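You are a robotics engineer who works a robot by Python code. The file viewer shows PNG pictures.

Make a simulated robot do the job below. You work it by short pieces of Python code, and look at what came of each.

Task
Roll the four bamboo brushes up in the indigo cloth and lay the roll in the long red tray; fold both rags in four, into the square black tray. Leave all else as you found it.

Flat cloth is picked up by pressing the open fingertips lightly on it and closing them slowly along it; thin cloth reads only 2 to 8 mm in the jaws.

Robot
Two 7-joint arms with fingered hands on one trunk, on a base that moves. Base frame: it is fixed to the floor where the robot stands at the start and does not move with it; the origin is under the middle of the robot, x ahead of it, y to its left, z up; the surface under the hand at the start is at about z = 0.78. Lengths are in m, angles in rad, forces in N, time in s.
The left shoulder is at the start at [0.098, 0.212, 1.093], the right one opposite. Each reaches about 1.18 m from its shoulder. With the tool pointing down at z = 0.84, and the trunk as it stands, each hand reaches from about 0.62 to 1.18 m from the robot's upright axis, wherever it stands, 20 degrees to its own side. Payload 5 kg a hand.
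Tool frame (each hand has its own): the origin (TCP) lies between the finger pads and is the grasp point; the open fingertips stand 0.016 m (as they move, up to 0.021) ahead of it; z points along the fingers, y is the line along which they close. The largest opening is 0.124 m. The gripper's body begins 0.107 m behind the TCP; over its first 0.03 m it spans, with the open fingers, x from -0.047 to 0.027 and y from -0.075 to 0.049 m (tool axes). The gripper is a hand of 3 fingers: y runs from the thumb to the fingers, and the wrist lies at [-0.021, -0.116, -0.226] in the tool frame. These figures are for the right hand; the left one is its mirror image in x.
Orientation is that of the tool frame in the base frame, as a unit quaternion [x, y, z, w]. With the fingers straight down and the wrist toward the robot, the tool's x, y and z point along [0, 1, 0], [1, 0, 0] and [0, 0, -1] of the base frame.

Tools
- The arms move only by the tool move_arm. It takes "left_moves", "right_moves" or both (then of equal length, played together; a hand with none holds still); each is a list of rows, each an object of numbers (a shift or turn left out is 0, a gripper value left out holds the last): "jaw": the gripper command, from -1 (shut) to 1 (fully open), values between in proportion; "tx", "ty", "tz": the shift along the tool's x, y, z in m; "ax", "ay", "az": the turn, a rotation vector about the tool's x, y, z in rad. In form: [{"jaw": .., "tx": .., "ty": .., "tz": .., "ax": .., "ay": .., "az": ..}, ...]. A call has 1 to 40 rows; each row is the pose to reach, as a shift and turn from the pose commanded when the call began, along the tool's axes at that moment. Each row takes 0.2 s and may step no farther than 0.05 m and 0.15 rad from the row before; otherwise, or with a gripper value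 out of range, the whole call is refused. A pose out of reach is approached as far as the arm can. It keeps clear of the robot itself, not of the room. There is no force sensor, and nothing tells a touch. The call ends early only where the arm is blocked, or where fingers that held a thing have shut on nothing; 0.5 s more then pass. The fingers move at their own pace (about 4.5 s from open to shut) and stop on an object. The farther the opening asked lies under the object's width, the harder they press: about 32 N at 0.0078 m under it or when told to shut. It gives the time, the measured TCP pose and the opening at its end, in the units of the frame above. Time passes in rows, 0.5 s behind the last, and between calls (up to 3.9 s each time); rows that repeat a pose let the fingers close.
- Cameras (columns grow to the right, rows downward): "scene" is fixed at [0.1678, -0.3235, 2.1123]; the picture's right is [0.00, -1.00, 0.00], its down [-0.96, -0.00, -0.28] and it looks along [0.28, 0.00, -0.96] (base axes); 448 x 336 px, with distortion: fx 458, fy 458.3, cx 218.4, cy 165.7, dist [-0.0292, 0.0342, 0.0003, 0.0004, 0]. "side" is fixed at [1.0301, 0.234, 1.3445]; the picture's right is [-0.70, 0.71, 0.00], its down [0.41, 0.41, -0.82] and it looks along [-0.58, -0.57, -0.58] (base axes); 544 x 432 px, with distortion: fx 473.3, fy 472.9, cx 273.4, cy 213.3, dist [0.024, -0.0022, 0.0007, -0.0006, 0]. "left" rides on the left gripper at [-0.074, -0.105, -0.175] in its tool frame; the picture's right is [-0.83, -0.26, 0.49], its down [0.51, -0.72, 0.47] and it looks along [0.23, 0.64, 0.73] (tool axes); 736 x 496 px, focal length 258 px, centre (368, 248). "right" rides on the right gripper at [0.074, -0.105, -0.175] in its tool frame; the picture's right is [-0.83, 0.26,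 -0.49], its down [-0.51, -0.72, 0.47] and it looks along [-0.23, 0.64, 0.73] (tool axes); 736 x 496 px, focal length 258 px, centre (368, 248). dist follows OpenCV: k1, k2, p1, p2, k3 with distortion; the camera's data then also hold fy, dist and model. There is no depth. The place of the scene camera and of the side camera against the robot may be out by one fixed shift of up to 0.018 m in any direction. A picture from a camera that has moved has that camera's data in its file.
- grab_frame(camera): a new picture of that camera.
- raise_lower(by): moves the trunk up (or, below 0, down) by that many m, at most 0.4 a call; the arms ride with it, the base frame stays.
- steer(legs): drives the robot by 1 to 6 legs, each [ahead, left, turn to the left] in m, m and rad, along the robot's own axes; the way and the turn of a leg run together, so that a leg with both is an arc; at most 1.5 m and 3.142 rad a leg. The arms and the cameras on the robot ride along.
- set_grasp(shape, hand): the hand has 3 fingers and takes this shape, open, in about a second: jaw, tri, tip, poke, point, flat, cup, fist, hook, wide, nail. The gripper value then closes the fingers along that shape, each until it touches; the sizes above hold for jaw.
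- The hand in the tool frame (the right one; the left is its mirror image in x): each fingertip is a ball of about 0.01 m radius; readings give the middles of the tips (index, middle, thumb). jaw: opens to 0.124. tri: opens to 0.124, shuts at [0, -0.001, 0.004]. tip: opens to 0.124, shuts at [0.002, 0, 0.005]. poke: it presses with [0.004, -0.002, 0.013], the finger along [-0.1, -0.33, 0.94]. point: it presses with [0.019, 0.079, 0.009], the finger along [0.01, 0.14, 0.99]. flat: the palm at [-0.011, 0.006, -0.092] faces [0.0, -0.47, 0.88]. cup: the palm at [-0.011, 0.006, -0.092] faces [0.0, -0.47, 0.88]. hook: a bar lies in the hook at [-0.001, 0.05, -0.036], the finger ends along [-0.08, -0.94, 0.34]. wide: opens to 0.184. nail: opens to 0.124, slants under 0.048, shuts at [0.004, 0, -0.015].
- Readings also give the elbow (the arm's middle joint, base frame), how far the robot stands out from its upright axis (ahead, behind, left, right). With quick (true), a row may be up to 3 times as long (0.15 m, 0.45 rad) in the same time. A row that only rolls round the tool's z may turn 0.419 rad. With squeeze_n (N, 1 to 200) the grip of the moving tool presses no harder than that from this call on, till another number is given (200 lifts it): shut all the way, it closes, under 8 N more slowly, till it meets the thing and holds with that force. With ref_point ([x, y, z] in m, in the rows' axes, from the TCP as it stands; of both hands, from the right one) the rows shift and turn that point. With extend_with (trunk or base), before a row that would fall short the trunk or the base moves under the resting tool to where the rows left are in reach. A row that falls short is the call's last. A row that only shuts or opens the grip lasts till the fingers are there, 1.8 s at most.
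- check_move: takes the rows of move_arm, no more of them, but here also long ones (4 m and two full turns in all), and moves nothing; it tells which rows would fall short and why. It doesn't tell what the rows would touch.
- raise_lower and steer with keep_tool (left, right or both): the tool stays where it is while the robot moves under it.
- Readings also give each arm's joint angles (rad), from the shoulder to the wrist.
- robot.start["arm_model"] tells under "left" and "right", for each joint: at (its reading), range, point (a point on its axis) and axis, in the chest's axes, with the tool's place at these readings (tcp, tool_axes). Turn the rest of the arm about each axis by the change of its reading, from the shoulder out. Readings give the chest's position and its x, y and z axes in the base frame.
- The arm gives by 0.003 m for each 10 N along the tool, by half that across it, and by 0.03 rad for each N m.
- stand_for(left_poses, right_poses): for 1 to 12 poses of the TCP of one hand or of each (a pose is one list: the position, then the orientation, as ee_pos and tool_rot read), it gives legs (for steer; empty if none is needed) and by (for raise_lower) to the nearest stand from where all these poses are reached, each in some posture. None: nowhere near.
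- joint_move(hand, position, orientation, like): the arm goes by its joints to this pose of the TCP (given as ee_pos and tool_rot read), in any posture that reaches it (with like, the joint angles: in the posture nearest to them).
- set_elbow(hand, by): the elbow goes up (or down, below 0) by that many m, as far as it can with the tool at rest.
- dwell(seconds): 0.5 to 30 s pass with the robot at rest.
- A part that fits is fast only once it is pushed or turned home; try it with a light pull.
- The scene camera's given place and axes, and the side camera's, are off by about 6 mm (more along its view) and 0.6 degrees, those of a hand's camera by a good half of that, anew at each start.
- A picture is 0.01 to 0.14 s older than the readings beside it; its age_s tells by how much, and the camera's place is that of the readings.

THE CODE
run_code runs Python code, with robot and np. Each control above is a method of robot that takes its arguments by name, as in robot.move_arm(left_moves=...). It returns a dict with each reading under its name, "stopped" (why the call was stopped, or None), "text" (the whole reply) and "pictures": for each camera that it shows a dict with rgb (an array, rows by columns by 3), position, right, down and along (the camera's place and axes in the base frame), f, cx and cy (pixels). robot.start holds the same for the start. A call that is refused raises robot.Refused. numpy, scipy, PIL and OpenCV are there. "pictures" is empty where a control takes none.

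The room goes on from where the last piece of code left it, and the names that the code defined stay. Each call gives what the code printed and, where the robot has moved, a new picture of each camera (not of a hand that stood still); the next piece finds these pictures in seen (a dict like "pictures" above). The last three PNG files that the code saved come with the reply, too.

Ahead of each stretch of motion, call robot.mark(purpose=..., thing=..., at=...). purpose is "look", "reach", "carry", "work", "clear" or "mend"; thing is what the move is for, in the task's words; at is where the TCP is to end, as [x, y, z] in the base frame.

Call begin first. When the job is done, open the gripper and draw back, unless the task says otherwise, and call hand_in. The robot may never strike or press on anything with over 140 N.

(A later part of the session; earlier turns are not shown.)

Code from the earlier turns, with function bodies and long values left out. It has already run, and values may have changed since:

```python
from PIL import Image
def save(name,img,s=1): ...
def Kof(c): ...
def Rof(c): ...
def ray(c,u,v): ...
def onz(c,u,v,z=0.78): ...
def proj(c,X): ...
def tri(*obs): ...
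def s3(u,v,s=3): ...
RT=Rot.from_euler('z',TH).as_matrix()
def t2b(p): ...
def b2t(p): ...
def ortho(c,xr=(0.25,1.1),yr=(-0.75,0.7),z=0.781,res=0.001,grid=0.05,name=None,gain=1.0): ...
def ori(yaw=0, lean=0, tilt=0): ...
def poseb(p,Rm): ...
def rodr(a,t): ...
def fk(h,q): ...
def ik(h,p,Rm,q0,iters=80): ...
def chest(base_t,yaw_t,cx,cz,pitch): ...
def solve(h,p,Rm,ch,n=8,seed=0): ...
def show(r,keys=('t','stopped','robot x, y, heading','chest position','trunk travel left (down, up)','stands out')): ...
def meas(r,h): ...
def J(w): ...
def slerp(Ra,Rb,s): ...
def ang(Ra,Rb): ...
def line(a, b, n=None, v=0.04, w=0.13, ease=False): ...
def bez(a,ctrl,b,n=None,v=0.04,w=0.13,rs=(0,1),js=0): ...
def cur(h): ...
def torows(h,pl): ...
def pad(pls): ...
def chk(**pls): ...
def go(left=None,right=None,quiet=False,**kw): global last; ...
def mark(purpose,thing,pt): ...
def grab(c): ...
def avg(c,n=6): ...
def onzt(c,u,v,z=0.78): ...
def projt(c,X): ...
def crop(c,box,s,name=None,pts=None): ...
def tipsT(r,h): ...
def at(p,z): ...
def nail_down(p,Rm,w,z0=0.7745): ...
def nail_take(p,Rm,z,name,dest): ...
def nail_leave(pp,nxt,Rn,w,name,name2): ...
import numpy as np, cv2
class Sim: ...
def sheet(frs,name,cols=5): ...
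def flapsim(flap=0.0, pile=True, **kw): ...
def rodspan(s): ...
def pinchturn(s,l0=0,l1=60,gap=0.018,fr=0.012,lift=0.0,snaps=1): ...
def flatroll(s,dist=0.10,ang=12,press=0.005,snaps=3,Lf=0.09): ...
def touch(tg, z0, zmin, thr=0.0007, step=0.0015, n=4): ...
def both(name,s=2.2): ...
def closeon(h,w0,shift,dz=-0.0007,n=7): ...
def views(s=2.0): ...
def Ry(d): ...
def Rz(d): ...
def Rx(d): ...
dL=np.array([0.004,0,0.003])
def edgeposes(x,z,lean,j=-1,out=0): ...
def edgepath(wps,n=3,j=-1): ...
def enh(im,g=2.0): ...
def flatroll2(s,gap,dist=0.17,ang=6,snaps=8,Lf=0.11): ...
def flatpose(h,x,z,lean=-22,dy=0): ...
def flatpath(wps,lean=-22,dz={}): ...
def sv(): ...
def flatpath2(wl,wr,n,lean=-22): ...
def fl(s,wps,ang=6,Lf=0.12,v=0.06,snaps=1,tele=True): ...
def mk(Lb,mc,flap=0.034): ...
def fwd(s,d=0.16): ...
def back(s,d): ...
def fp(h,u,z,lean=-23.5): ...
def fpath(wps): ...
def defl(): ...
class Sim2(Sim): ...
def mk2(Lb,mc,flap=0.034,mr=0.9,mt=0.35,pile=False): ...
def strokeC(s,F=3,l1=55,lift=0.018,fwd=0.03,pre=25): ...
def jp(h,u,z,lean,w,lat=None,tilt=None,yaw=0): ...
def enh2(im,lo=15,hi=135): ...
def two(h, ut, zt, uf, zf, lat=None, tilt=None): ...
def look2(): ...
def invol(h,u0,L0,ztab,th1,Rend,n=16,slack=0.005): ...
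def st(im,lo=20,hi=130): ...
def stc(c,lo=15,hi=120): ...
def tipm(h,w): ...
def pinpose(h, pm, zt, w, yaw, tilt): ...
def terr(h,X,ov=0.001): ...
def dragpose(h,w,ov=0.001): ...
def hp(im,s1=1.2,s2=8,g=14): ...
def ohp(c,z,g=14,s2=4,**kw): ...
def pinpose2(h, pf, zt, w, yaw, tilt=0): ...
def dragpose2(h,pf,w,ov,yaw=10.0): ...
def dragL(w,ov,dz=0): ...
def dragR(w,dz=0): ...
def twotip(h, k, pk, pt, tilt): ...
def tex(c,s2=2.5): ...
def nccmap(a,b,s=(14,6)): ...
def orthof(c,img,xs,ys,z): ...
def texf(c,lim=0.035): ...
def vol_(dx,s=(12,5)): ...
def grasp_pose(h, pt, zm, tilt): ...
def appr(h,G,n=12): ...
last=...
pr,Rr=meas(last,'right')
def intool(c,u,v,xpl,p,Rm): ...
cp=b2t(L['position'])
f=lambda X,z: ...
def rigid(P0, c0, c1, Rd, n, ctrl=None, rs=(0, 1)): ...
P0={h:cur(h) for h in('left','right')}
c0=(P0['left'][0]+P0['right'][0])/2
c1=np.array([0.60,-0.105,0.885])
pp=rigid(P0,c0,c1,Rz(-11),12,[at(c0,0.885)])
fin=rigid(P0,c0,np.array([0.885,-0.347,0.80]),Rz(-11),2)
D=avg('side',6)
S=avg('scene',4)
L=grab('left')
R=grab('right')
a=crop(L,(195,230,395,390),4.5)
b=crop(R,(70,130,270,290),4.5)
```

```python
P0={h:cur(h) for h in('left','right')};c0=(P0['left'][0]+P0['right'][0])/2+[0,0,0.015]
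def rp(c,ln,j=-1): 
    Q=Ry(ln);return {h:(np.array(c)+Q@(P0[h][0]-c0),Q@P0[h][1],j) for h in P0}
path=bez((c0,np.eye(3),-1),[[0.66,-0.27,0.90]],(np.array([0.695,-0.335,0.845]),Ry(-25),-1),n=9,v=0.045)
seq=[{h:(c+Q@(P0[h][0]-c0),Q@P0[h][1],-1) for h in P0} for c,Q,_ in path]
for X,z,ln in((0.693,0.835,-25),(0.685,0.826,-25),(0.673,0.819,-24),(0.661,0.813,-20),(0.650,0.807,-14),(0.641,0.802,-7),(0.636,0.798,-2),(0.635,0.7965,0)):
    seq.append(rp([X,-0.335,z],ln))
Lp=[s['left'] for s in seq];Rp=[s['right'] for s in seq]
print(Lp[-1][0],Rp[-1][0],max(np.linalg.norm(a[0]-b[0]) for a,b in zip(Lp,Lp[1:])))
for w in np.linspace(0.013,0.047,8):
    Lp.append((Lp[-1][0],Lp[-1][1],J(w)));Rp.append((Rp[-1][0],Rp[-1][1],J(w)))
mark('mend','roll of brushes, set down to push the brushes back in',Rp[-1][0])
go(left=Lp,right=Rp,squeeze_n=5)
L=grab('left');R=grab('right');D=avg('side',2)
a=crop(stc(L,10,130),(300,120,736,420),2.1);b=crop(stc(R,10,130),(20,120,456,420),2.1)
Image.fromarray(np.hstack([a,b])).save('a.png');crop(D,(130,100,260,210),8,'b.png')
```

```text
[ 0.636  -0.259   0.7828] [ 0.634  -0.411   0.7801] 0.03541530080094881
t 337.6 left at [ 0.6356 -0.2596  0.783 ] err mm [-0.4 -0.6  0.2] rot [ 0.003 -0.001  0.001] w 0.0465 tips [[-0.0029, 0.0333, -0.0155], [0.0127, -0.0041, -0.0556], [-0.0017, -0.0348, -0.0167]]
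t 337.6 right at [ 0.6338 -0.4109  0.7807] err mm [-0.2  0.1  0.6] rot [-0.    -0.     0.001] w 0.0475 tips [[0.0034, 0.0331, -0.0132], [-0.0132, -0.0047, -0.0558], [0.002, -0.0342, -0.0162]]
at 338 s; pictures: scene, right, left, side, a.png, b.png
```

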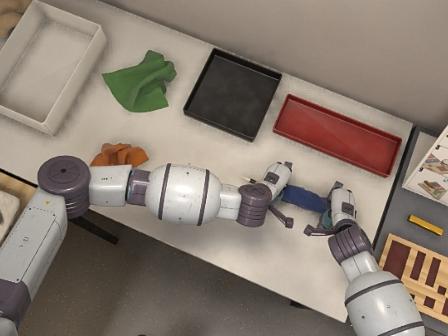

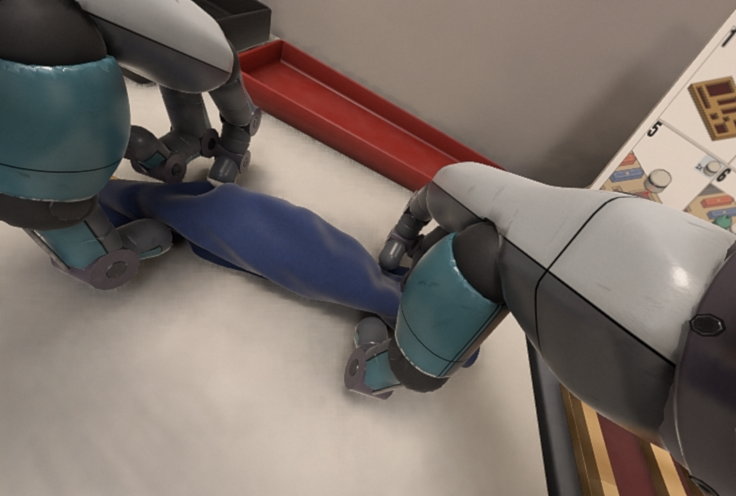

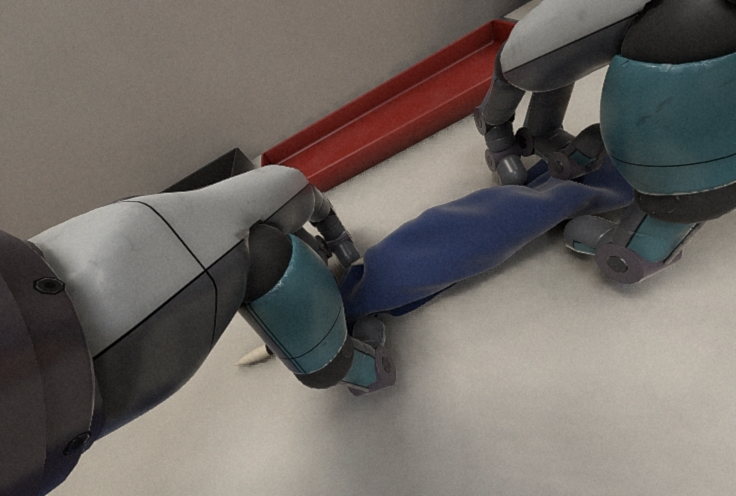

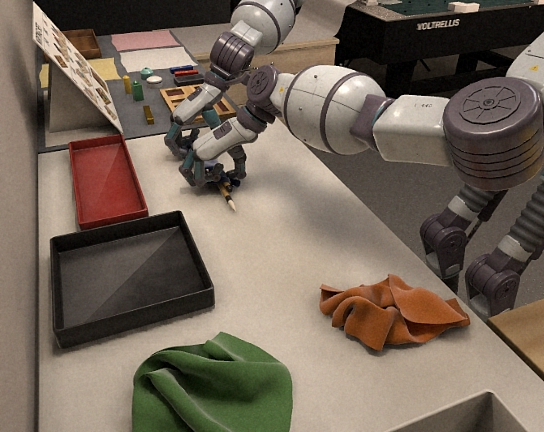

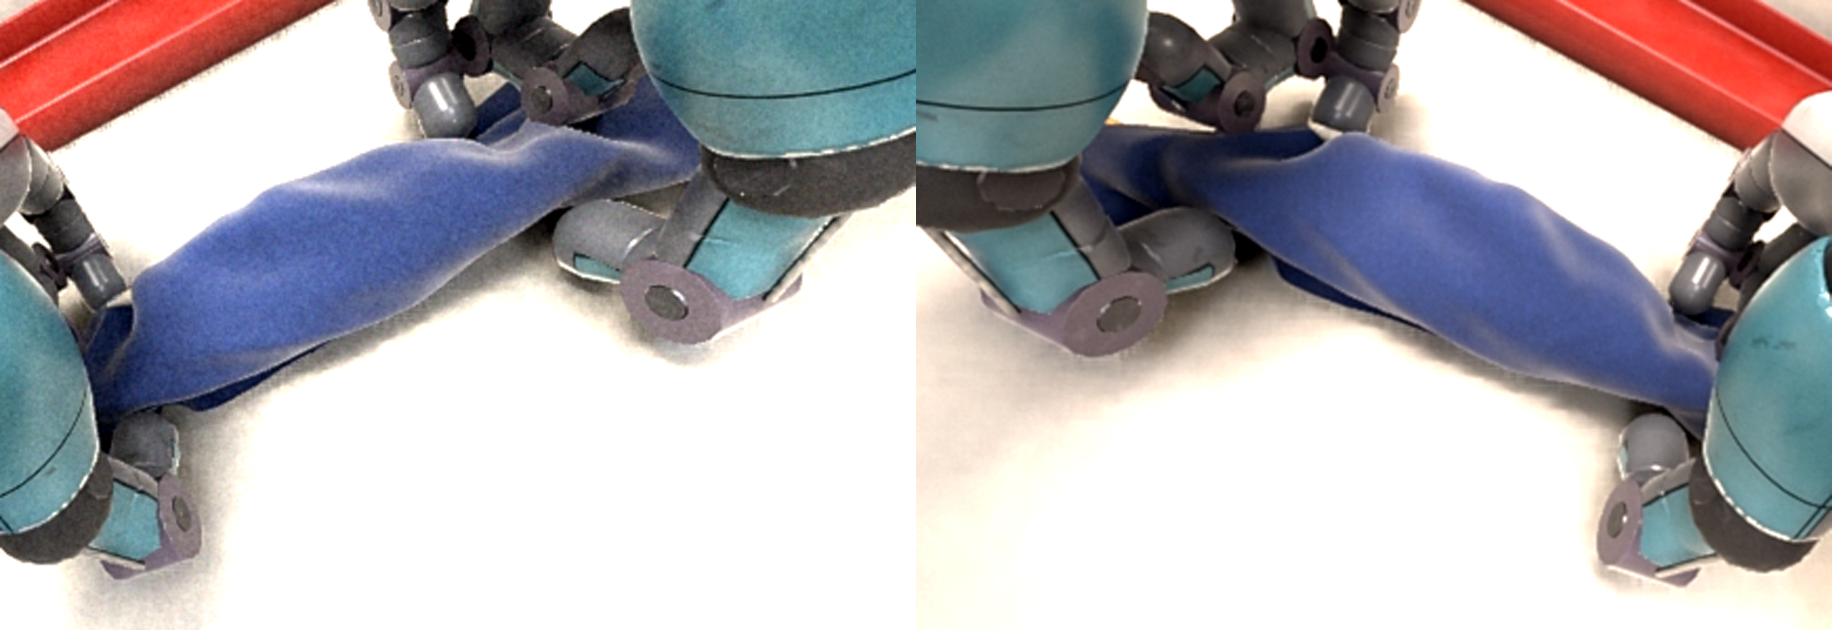

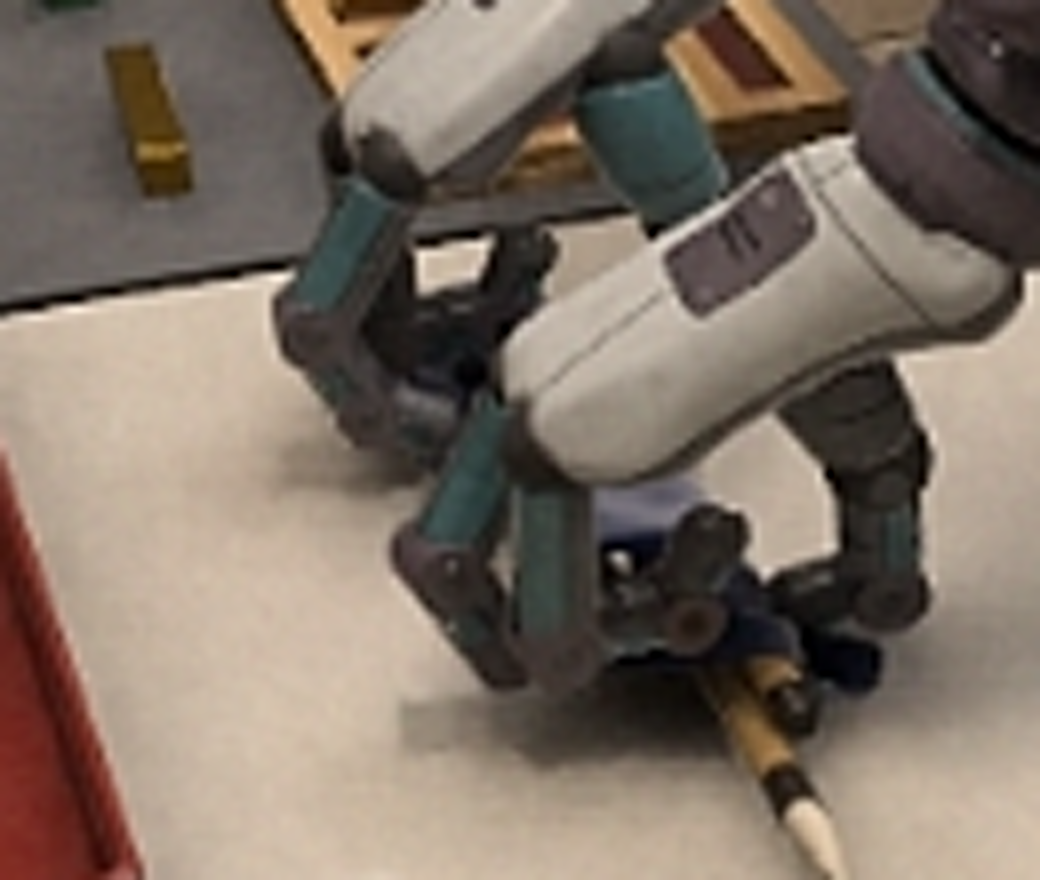

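```python
pl,Rl,_=cur('left');pr,Rr,_=cur('right')
Lp=[];Rp=[]
for dz,w in((0.005,0.047),(0.012,0.052),(0.019,0.057),(0.028,0.062),(0.040,0.066)):
    Lp.append((pl+[-0.003,0,dz],Rl,J(w)));Rp.append((pr+[0,0,dz],Rr,J(w)))
HL=(np.array([0.63,-0.175,0.86]),ori(0,0,5),J(0.066));HR=(np.array([0.635,-0.46,0.86]),ori(0,0,-5),J(0.066))
Lp+=bez(Lp[-1],[at(pl,0.86)],HL,n=6);Rp+=bez(Rp[-1],[at(pr,0.86)],HR,n=6)
mark('clear','roll of brushes',HL[0])
go(left=Lp,right=Rp)
L=avg('left',4);R=avg('right',4);D=avg('side',4);S=avg('scene',4)
kw=dict(xr=(0.56,0.72),yr=(-0.54,-0.12),res=0.0005,grid=0.02,gain=1.6)
Image.fromarray(np.vstack([np.hstack([ortho(L,z=0.792,**kw),ortho(R,z=0.789,**kw)]),np.hstack([ortho(S,z=0.789,**kw),ortho(D,z=0.789,**kw)])])).save('o1.png')
crop(D,(165,140,255,220),12,'b.png')
```

```text
t 341.4 left at [ 0.6296 -0.1755  0.8604] err mm [-0.4 -0.5  0.4] rot [ 0.001 -0.001 -0.002] w 0.0657 tips [[0.0002, 0.0422, 0.0002], [0.0127, -0.0041, -0.0556], [0.0008, -0.0433, -0.0017]]
t 341.4 right at [ 0.6352 -0.4604  0.8599] err mm [ 0.2 -0.4 -0.1] rot [ 0.003 -0.001  0.001] w 0.0658 tips [[0.0005, 0.0431, 0.0], [-0.0132, -0.0047, -0.0558], [-0.0003, -0.0434, -0.0009]]
at 341 s; pictures: scene, right, left, side, o1.png, b.png
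```

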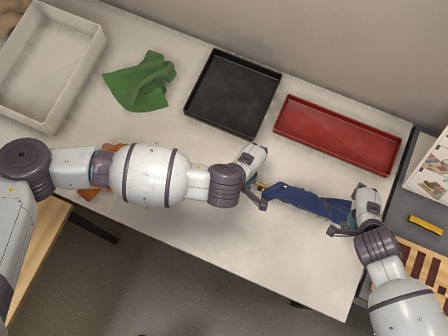

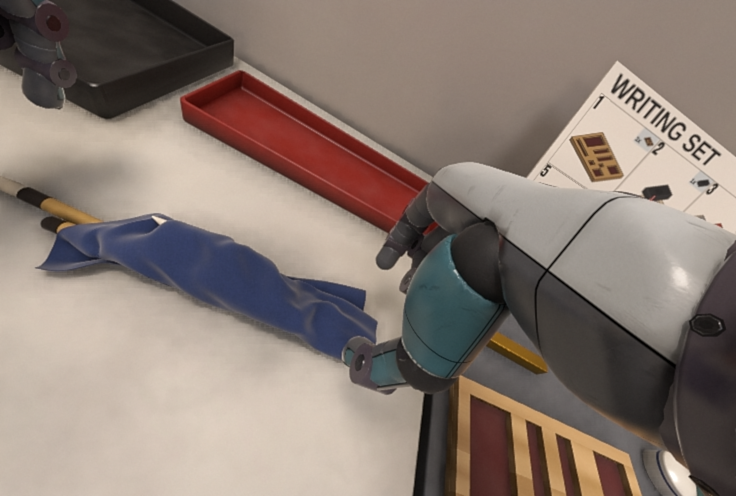

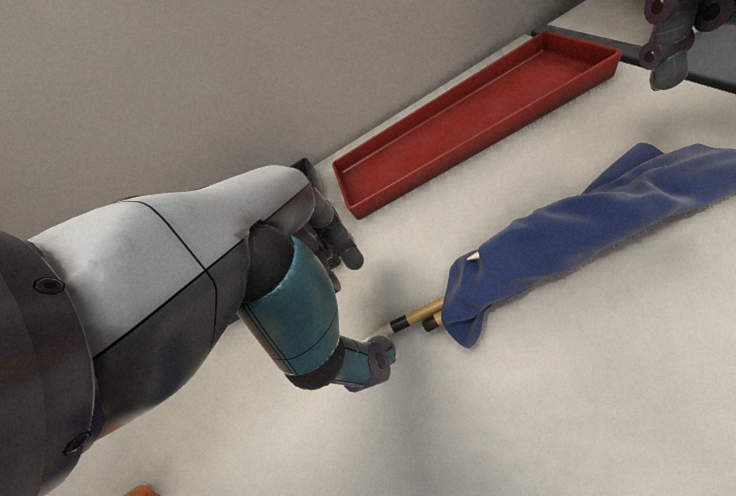

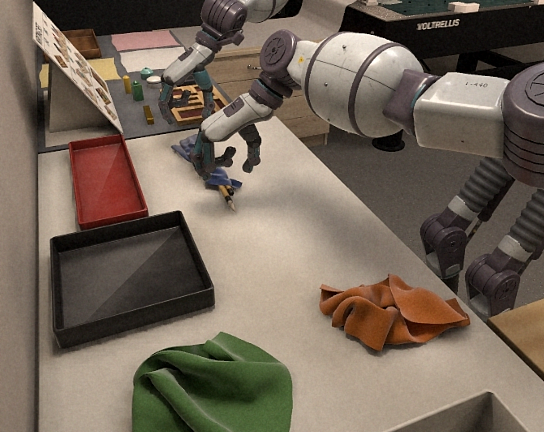

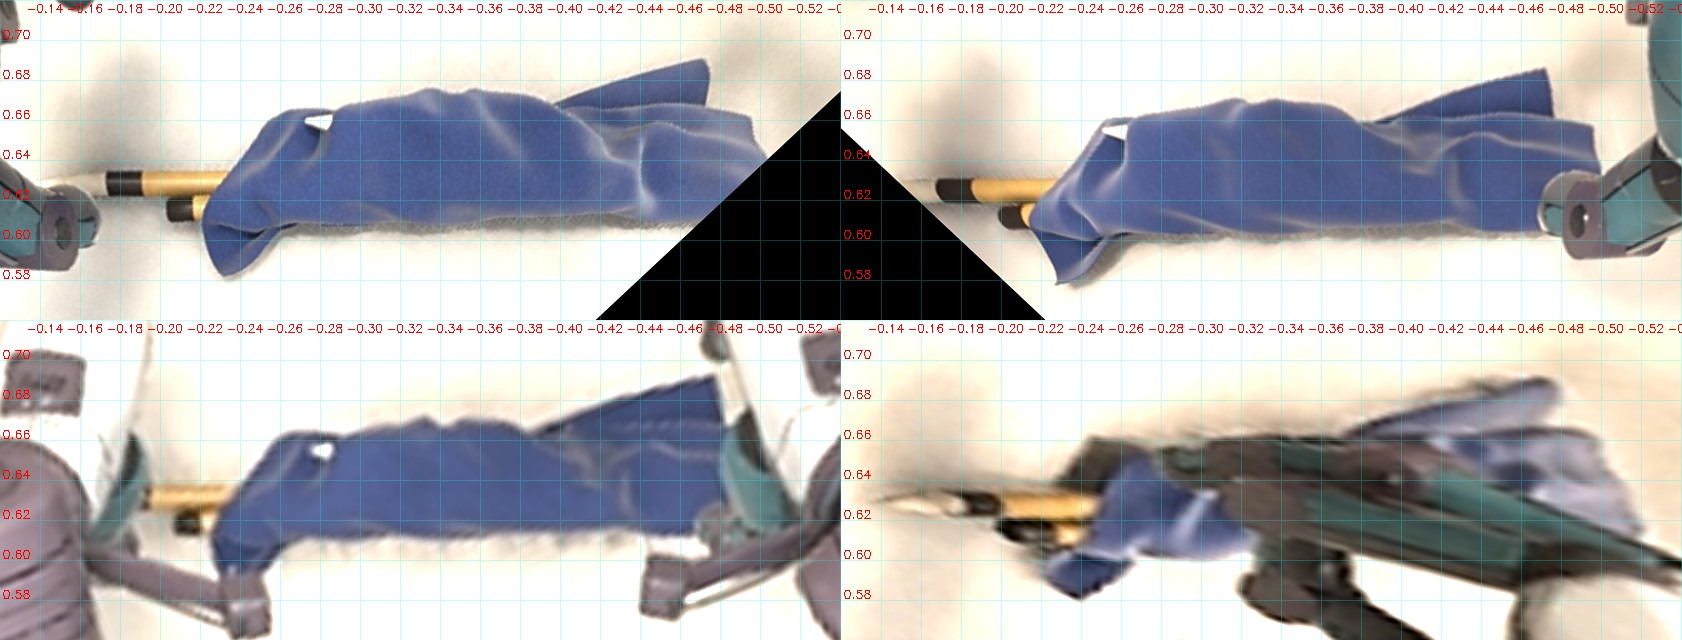

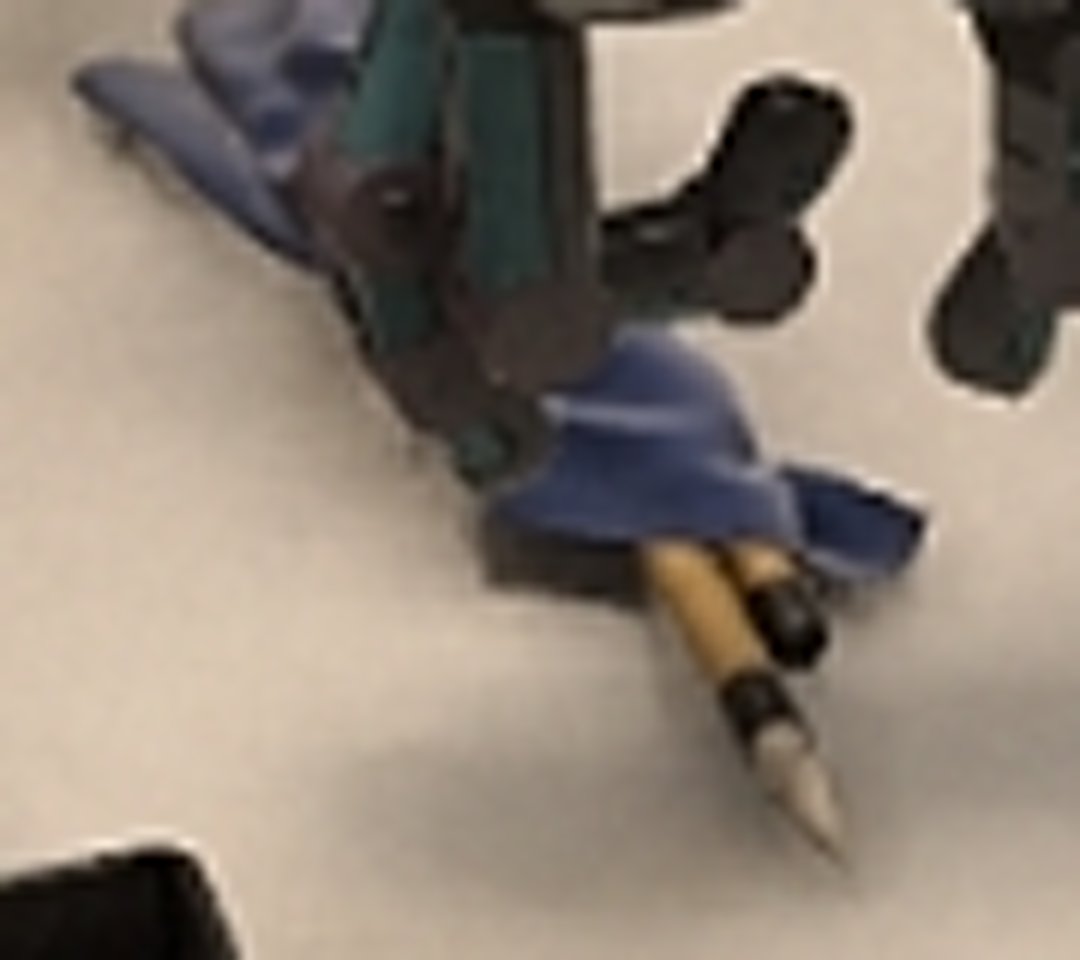

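```python
a=crop(L,(360,280,500,360),6.5);b=crop(R,(0,160,140,240),6.5)
Image.fromarray(np.clip(np.hstack([a,b])*1.4,0,255).astype(np.uint8)).save('a.png')
print(last['text'])
```

```text
t: 341.4
left_ee_pos: [0.5062, -0.4134, 0.8604]
left_tool_rot: [0.837, 0.546, -0.036, 0.024]
left_width: 0.0657
left_shape: nail
left_fingertips: [[0.0002, 0.0422, 0.0002], [0.0127, -0.0041, -0.0556], [0.0008, -0.0433, -0.0017]]
left_joint angles: [1.522, 0.468, -1.475, 1.761, 0.557, -1.307, 1.407]
left_elbow: [0.4409, 0.1129, 1.1093]
right_ee_pos: [0.397, -0.6766, 0.8599]
right_tool_rot: [0.836, 0.547, 0.038, -0.024]
right_width: 0.0658
right_shape: nail
right_fingertips: [[0.0005, 0.0431, 0.0], [-0.0132, -0.0047, -0.0558], [-0.0003, -0.0434, -0.0009]]
right_joint angles: [1.421, 1.121, -1.337, 1.792, 0.857, -0.845, 0.895]
right_elbow: [-0.152, -0.7419, 1.177]
left joints allow a turn about the tool's z of: [3.84, -1.92]
right joints allow a turn about the tool's z of: [2.443, -3.316]
trunk travel left (down, up): [-0.482, 0.082]
robot x, y, heading: [-0.1458, -0.0605, -0.419]
stands out: [0.82, 0.26, 0.47, 0.71]
chest position: [-0.1055, -0.0762, 1.3]
chest axes: [[0.8461, -0.3783, -0.3755], [0.4082, 0.9129, 0.0001], [0.3428, -0.1534, 0.9268]]
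at 341 s; pictures: a.png
```

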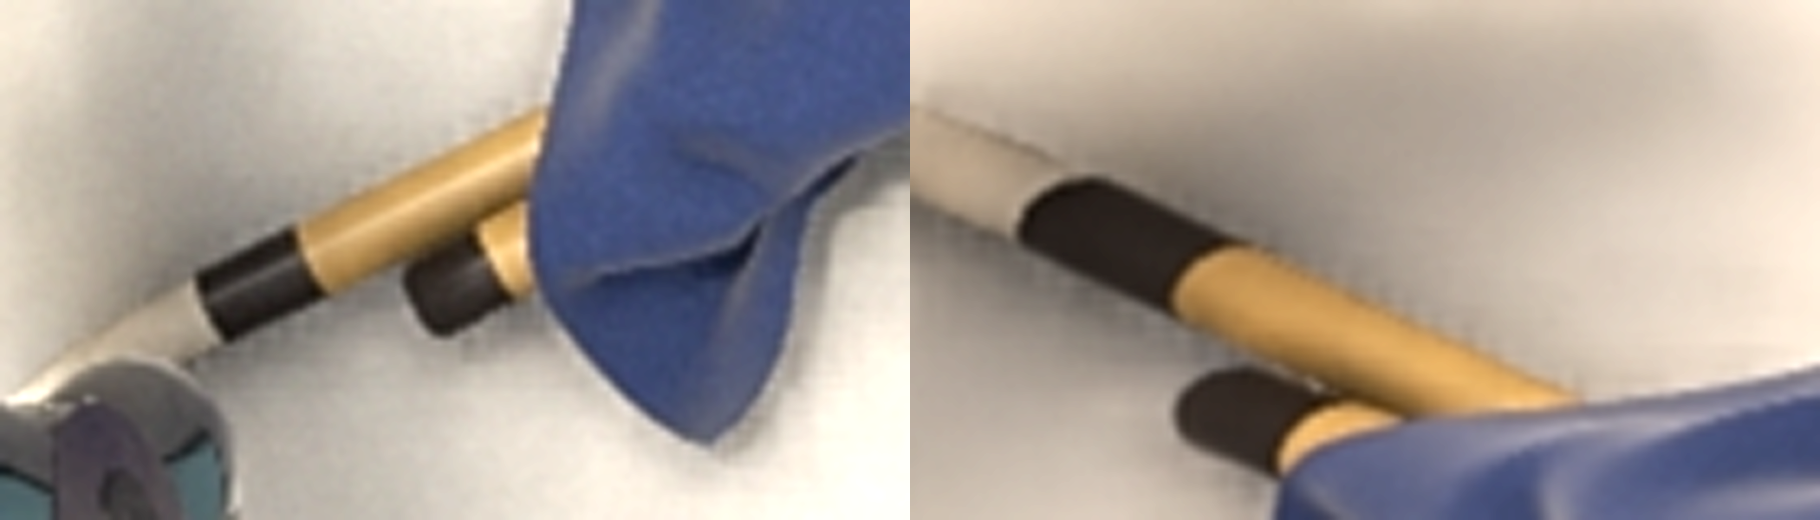

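```python
Lc=dict(L);Lc['position']=np.array(L['position'])-RT@dL
def t2(l,r):
    X,e=tri((Lc,360+l[0]/6.5-.5,280+l[1]/6.5-.5),(R,(r[0]-910)/6.5-.5,160+r[1]/6.5-.5));return b2t(X).round(4),e
print('A bristle root',t2((210,308),(1058,207)));print('A ferrule top',t2((312,262),(1206,280)));print('B cap',t2((495,265),(1312,433)))
for nm,(u,v) in(('A root',(210,308)),('A far',(535,140)),('B end',(420,300))):
    print(nm,[onzt(L,360+u/6.5-.5,280+v/6.5-.5,z).round(4) for z in(0.788,0.793)])
print('side tip',onzt(D,165+845/12-.5,140+870/12-.5,0.786),'side root',onzt(D,165+778/12-.5,140+740/12-.5,0.786))
```

```text
A bristle root (array([ 0.6226, -0.1749,  0.7944]), [0.0004, 0.0004])
A ferrule top (array([ 0.6222, -0.1923,  0.7943]), [0.0003, 0.0003])
B cap (array([ 0.6098, -0.217 ,  0.7956]), [0.0005, 0.0005])
A root [array([ 0.6301, -0.1727,  0.788 ]), array([ 0.628 , -0.1739,  0.793 ])]
A far [array([ 0.6322, -0.2302,  0.788 ]), array([ 0.63  , -0.2302,  0.793 ])]
B end [array([ 0.6172, -0.2039,  0.788 ]), array([ 0.6154, -0.2044,  0.793 ])]
side tip [ 0.6281 -0.1392  0.786 ] side root [ 0.6267 -0.1816  0.786 ]
at 341 s; pictures: none, as the robot has not moved
```

```python
A0=(np.array([0.630,-0.108,0.7802]),ori(0,-0.8,0),-1)
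mark('mend','brushes, push back into the roll',np.array([0.630,-0.205,0.7802]))
Lp=bez(cur('left'),[[0.63,-0.105,0.86],[0.63,-0.10,0.82]],(A0[0]+[0,0,0.004],A0[1],-1),n=14)
Lp+=line(Lp[-1],(A0[0]+[0,-0.008,0],A0[1],-1),n=2)
Lp+=line(Lp[-1],(np.array([0.630,-0.170,0.7802]),A0[1],-1),n=7)
go(left=Lp,squeeze_n=5)
L=avg('left',2);R=avg('right',2);D=avg('side',2)
a=crop(L,(340,220,600,400),3.5);b=crop(R,(0,130,260,310),3.5)
Image.fromarray(np.clip(np.hstack([a,b])*1.4,0,255).astype(np.uint8)).save('a.png');crop(D,(165,140,285,240),9,'b.png')
```

```text
t 346.4 left at [ 0.6298 -0.1703  0.7797] err mm [-0.2 -0.3 -0.5] rot [ 0.002  0.003 -0.003] w 0.0 tips [[-0.0073, 0.0044, -0.0149], [0.012, -0.0044, -0.0646], [-0.0029, -0.01, -0.0171]]
at 347 s; pictures: scene, left, side, a.png, b.png
```

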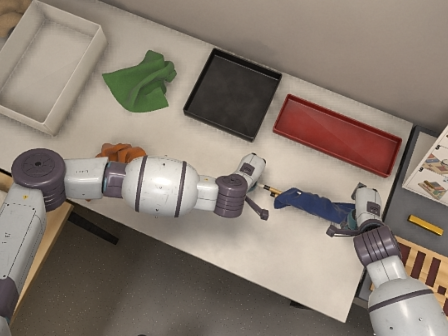

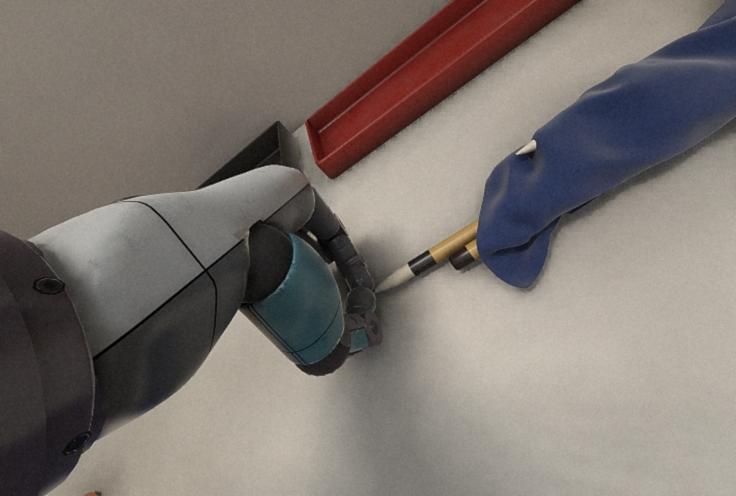

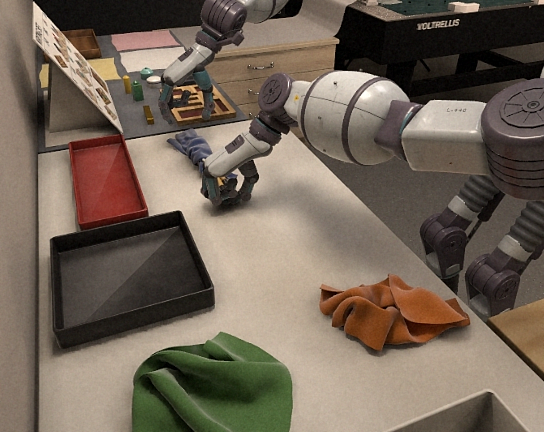

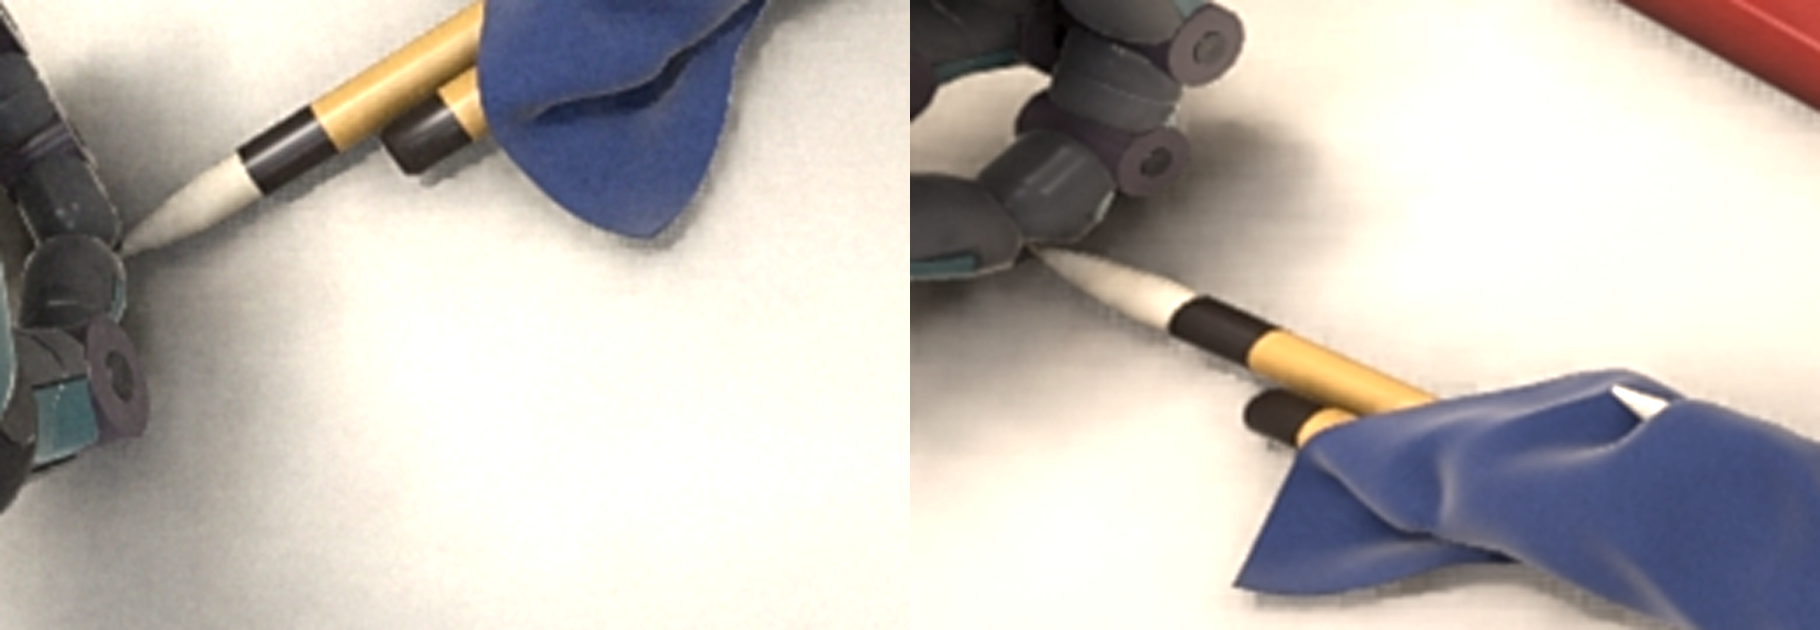

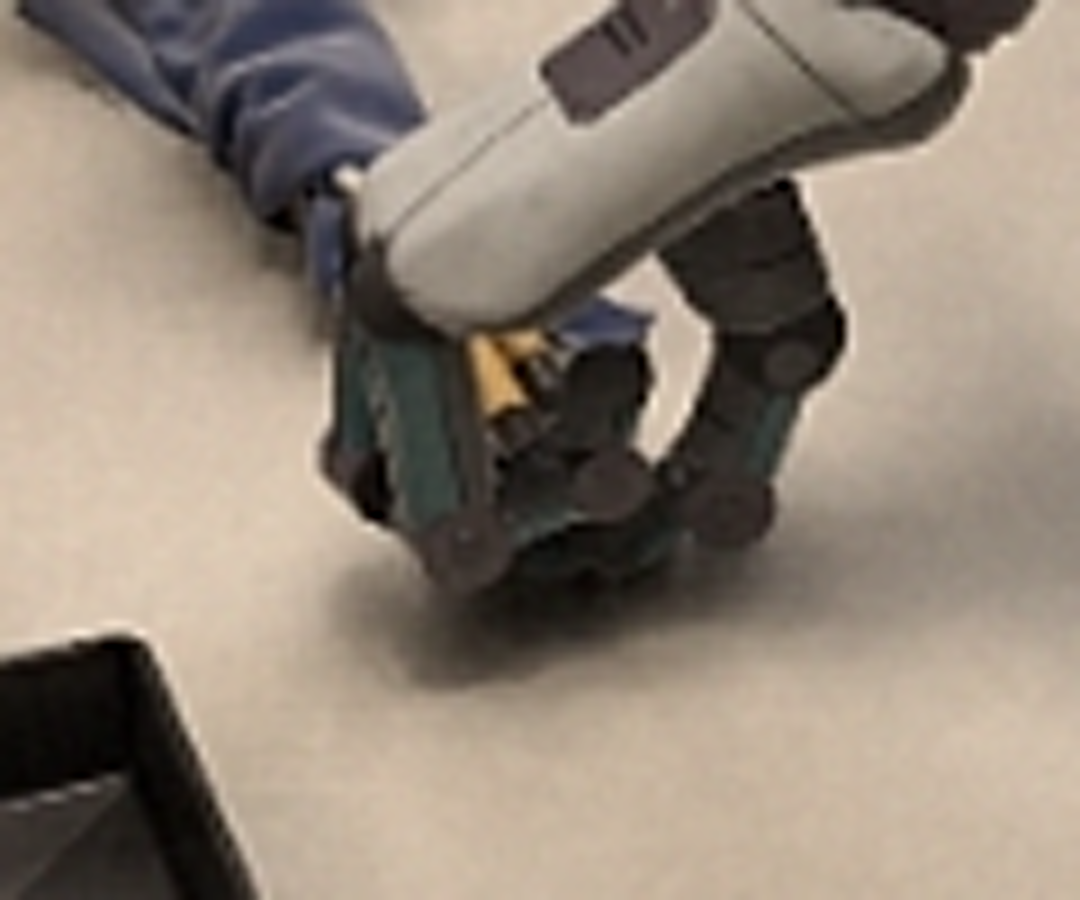

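```python
L=avg('left',4);R=avg('right',4);D=avg('side',4);S=avg('scene',4)
kw=dict(xr=(0.56,0.72),yr=(-0.58,-0.16),res=0.0005,grid=0.02,gain=1.6)
Image.fromarray(np.vstack([np.hstack([ortho(L,z=0.792,**kw),ortho(R,z=0.789,**kw)]),np.hstack([ortho(S,z=0.789,**kw),ortho(D,z=0.789,**kw)])])).save('o1.png')
Image.fromarray(np.clip(crop(R,(100,170,500,420),3.5)*1.5,0,255).astype(np.uint8)).save('a.png')
```

```text
at 347 s; pictures: o1.png, a.png
```

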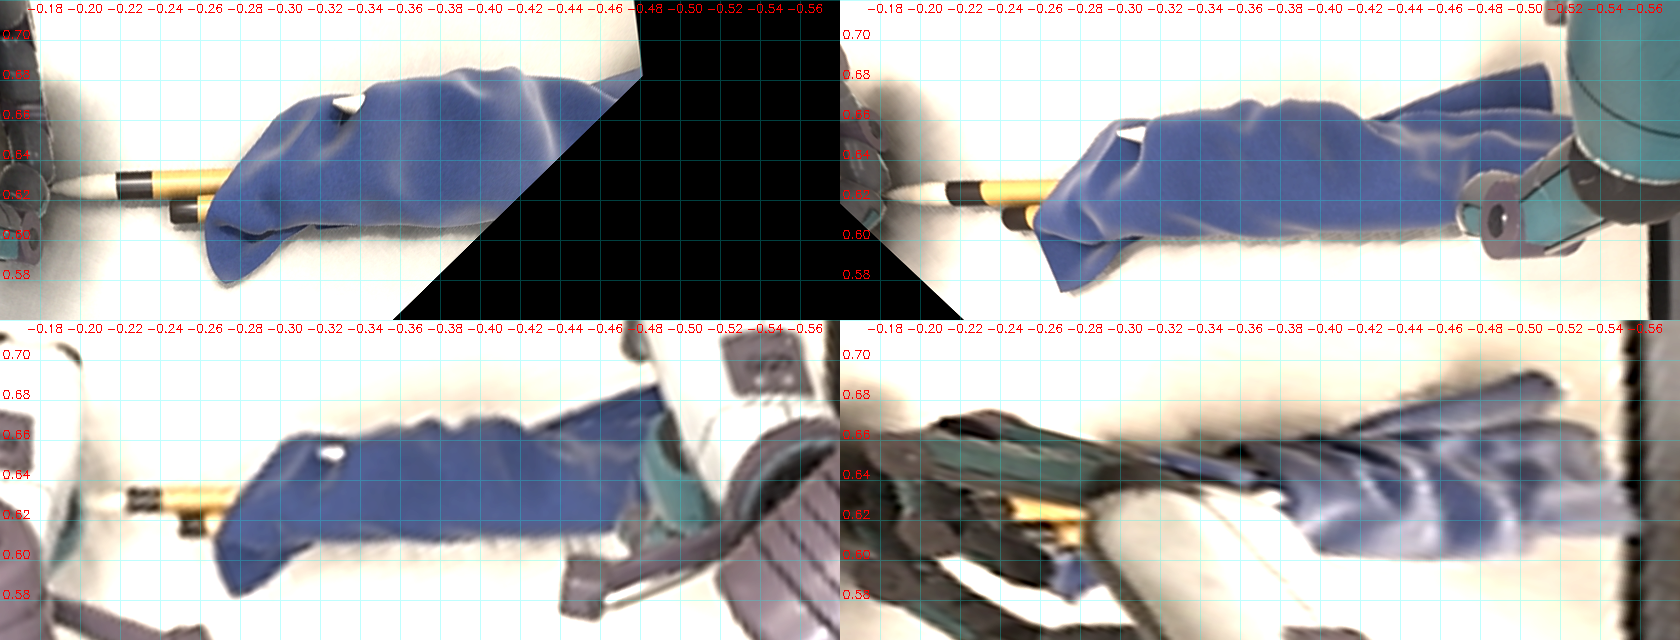

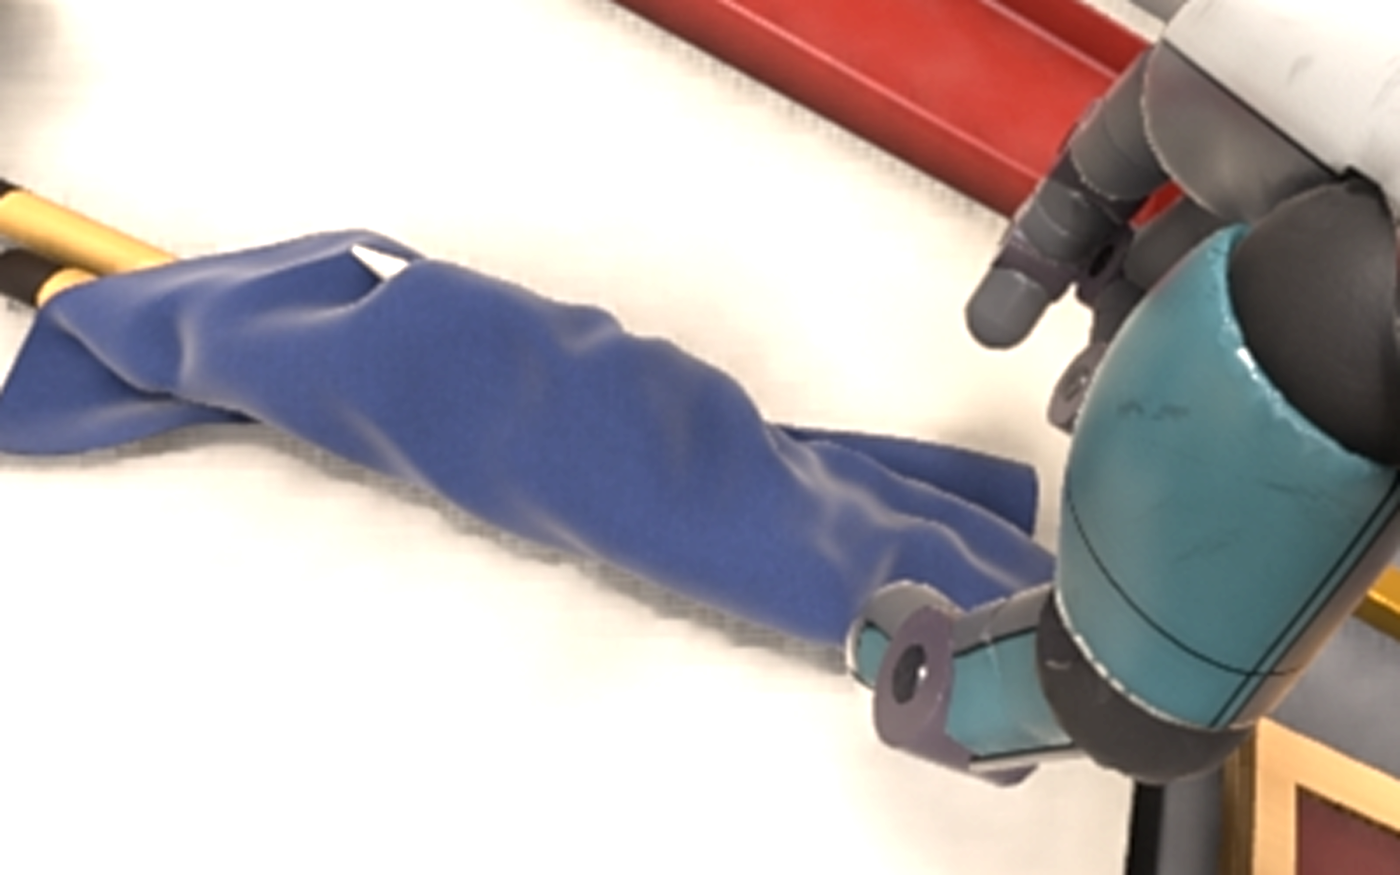

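```python
PN=(np.array([0.632,-0.528,0.7755]),ori(0,-1,-3),J(0.016))
mark('mend','indigo cloth, hold the roll',PN[0])
Rp=bez(cur('right'),[[0.632,-0.528,0.86]],(at(PN[0],0.79),PN[1],PN[2]),n=10);Rp+=line(Rp[-1],PN,n=4,ease=True)
go(right=Rp,squeeze_n=5)
mark('mend','brushes, push back into the roll',np.array([0.630,-0.200,0.7802]))
go(left=line(cur('left'),(np.array([0.630,-0.200,0.7802]),A0[1],-1),n=6),squeeze_n=5)
L=avg('left',2);R=avg('right',2);D=avg('side',2)
a=crop(L,(340,20,736,380),2.2);b=crop(R,(0,60,396,420),2.2)
Image.fromarray(np.clip(np.hstack([a,b])*1.4,0,255).astype(np.uint8)).save('a.png')
```

```text
t 349.8 right at [ 0.6323 -0.5276  0.7775] err mm [0.3 0.4 2. ] rot [ 0.    -0.     0.002] w 0.0166 tips [[0.005, 0.0177, -0.0152], [-0.0126, -0.0041, -0.0566], [0.0027, -0.0179, -0.0171]]
t 351.6 left at [ 0.6297 -0.2004  0.7803] err mm [-0.3 -0.4  0.1] rot [ 0.002  0.003 -0.003] w 0.0 tips [[-0.0073, 0.0044, -0.0149], [0.0122, -0.0036, -0.0682], [-0.0015, -0.009, -0.0157]]
at 353 s; pictures: scene, right, left, side, a.png
```

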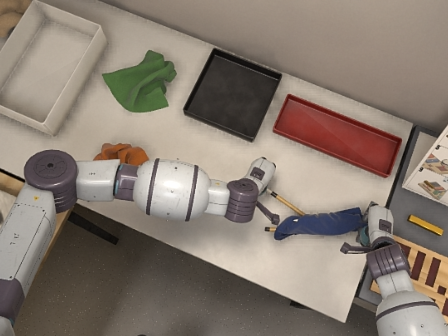

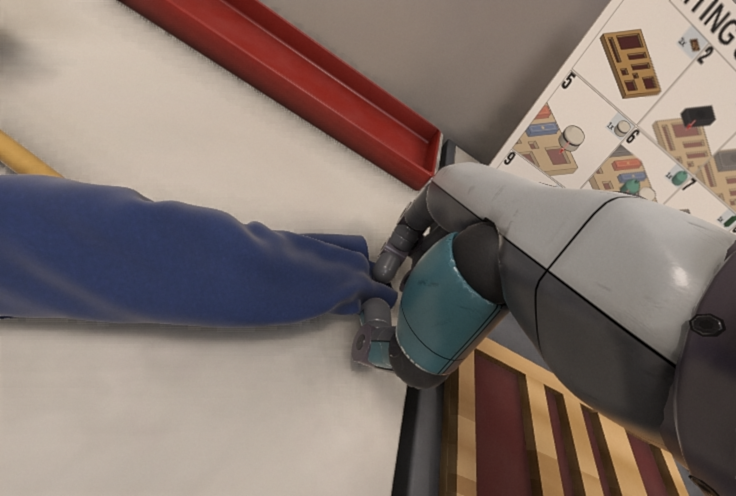

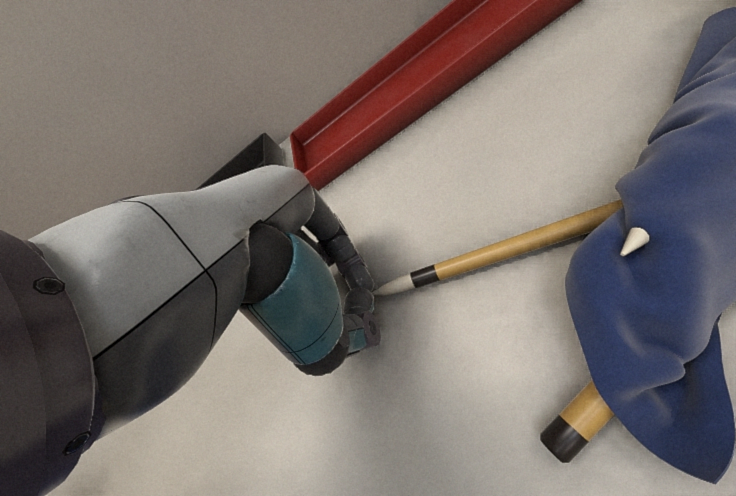

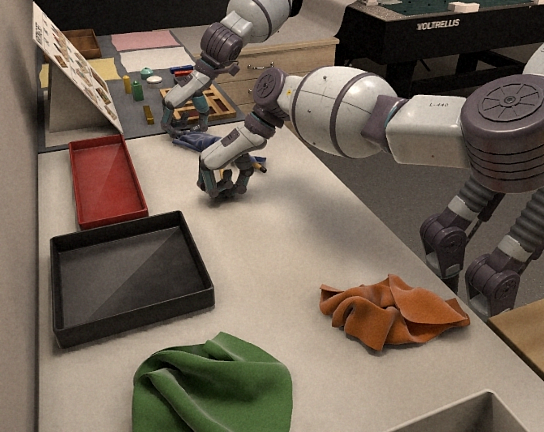

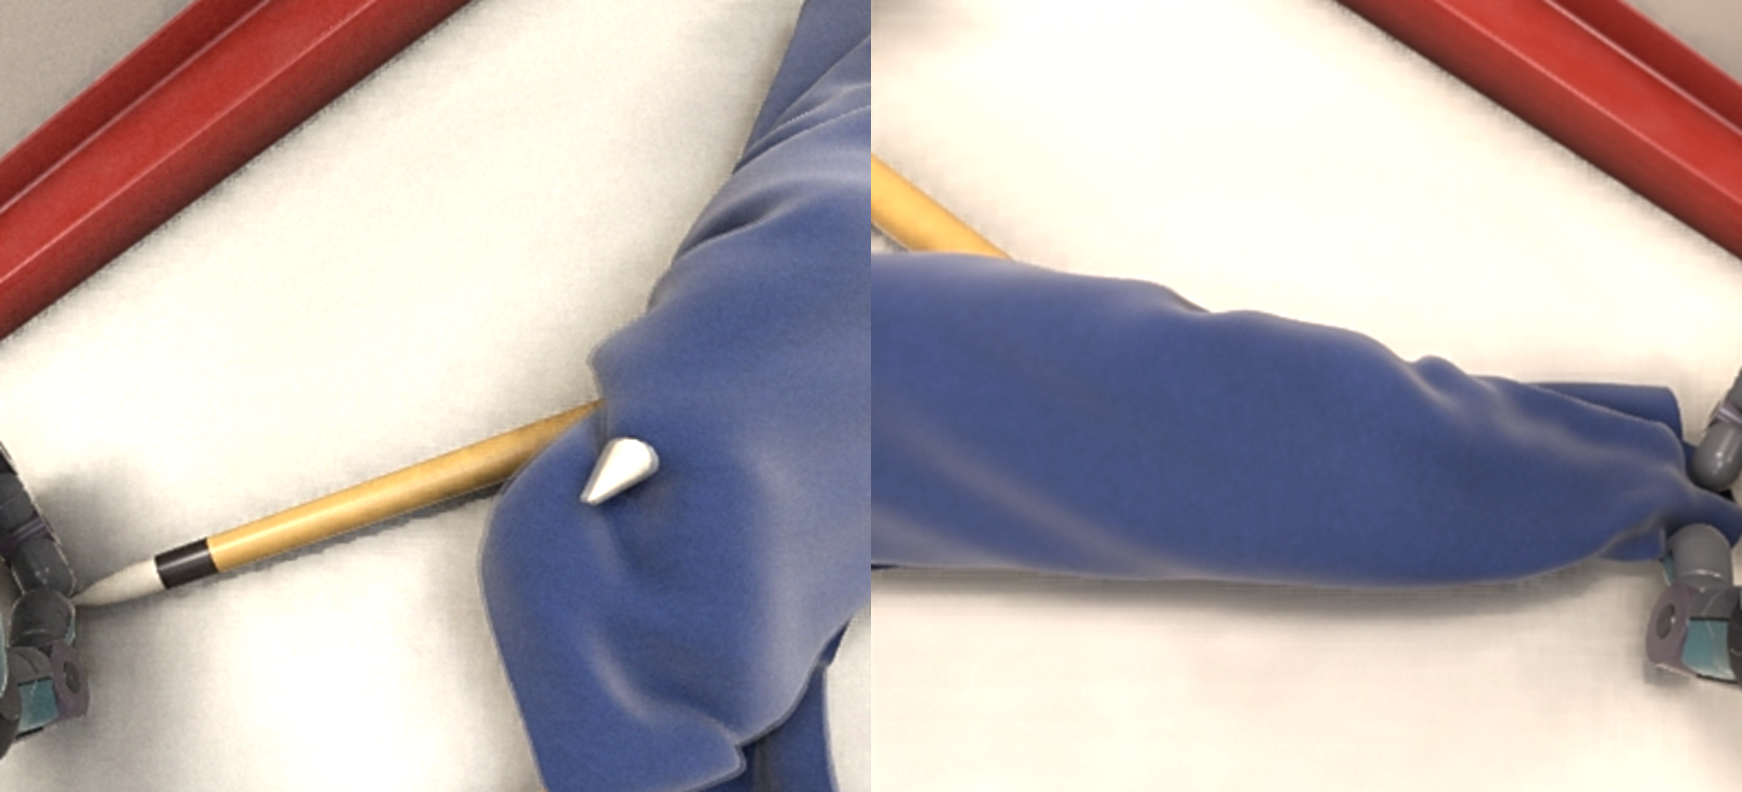

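```python
L=avg('left',2);R=avg('right',2);D=avg('side',3);S=avg('scene',3)
kw=dict(xr=(0.42,0.72),yr=(-0.58,-0.16),res=0.0006,grid=0.02,gain=1.6)
Image.fromarray(np.vstack([np.hstack([ortho(L,z=0.789,**kw),ortho(R,z=0.789,**kw)]),np.hstack([ortho(S,z=0.789,**kw),ortho(D,z=0.789,**kw)])])).save('o1.png')
crop(D,(160,110,280,210),9,'b.png')
```

```text
at 353 s; pictures: o1.png, b.png
```

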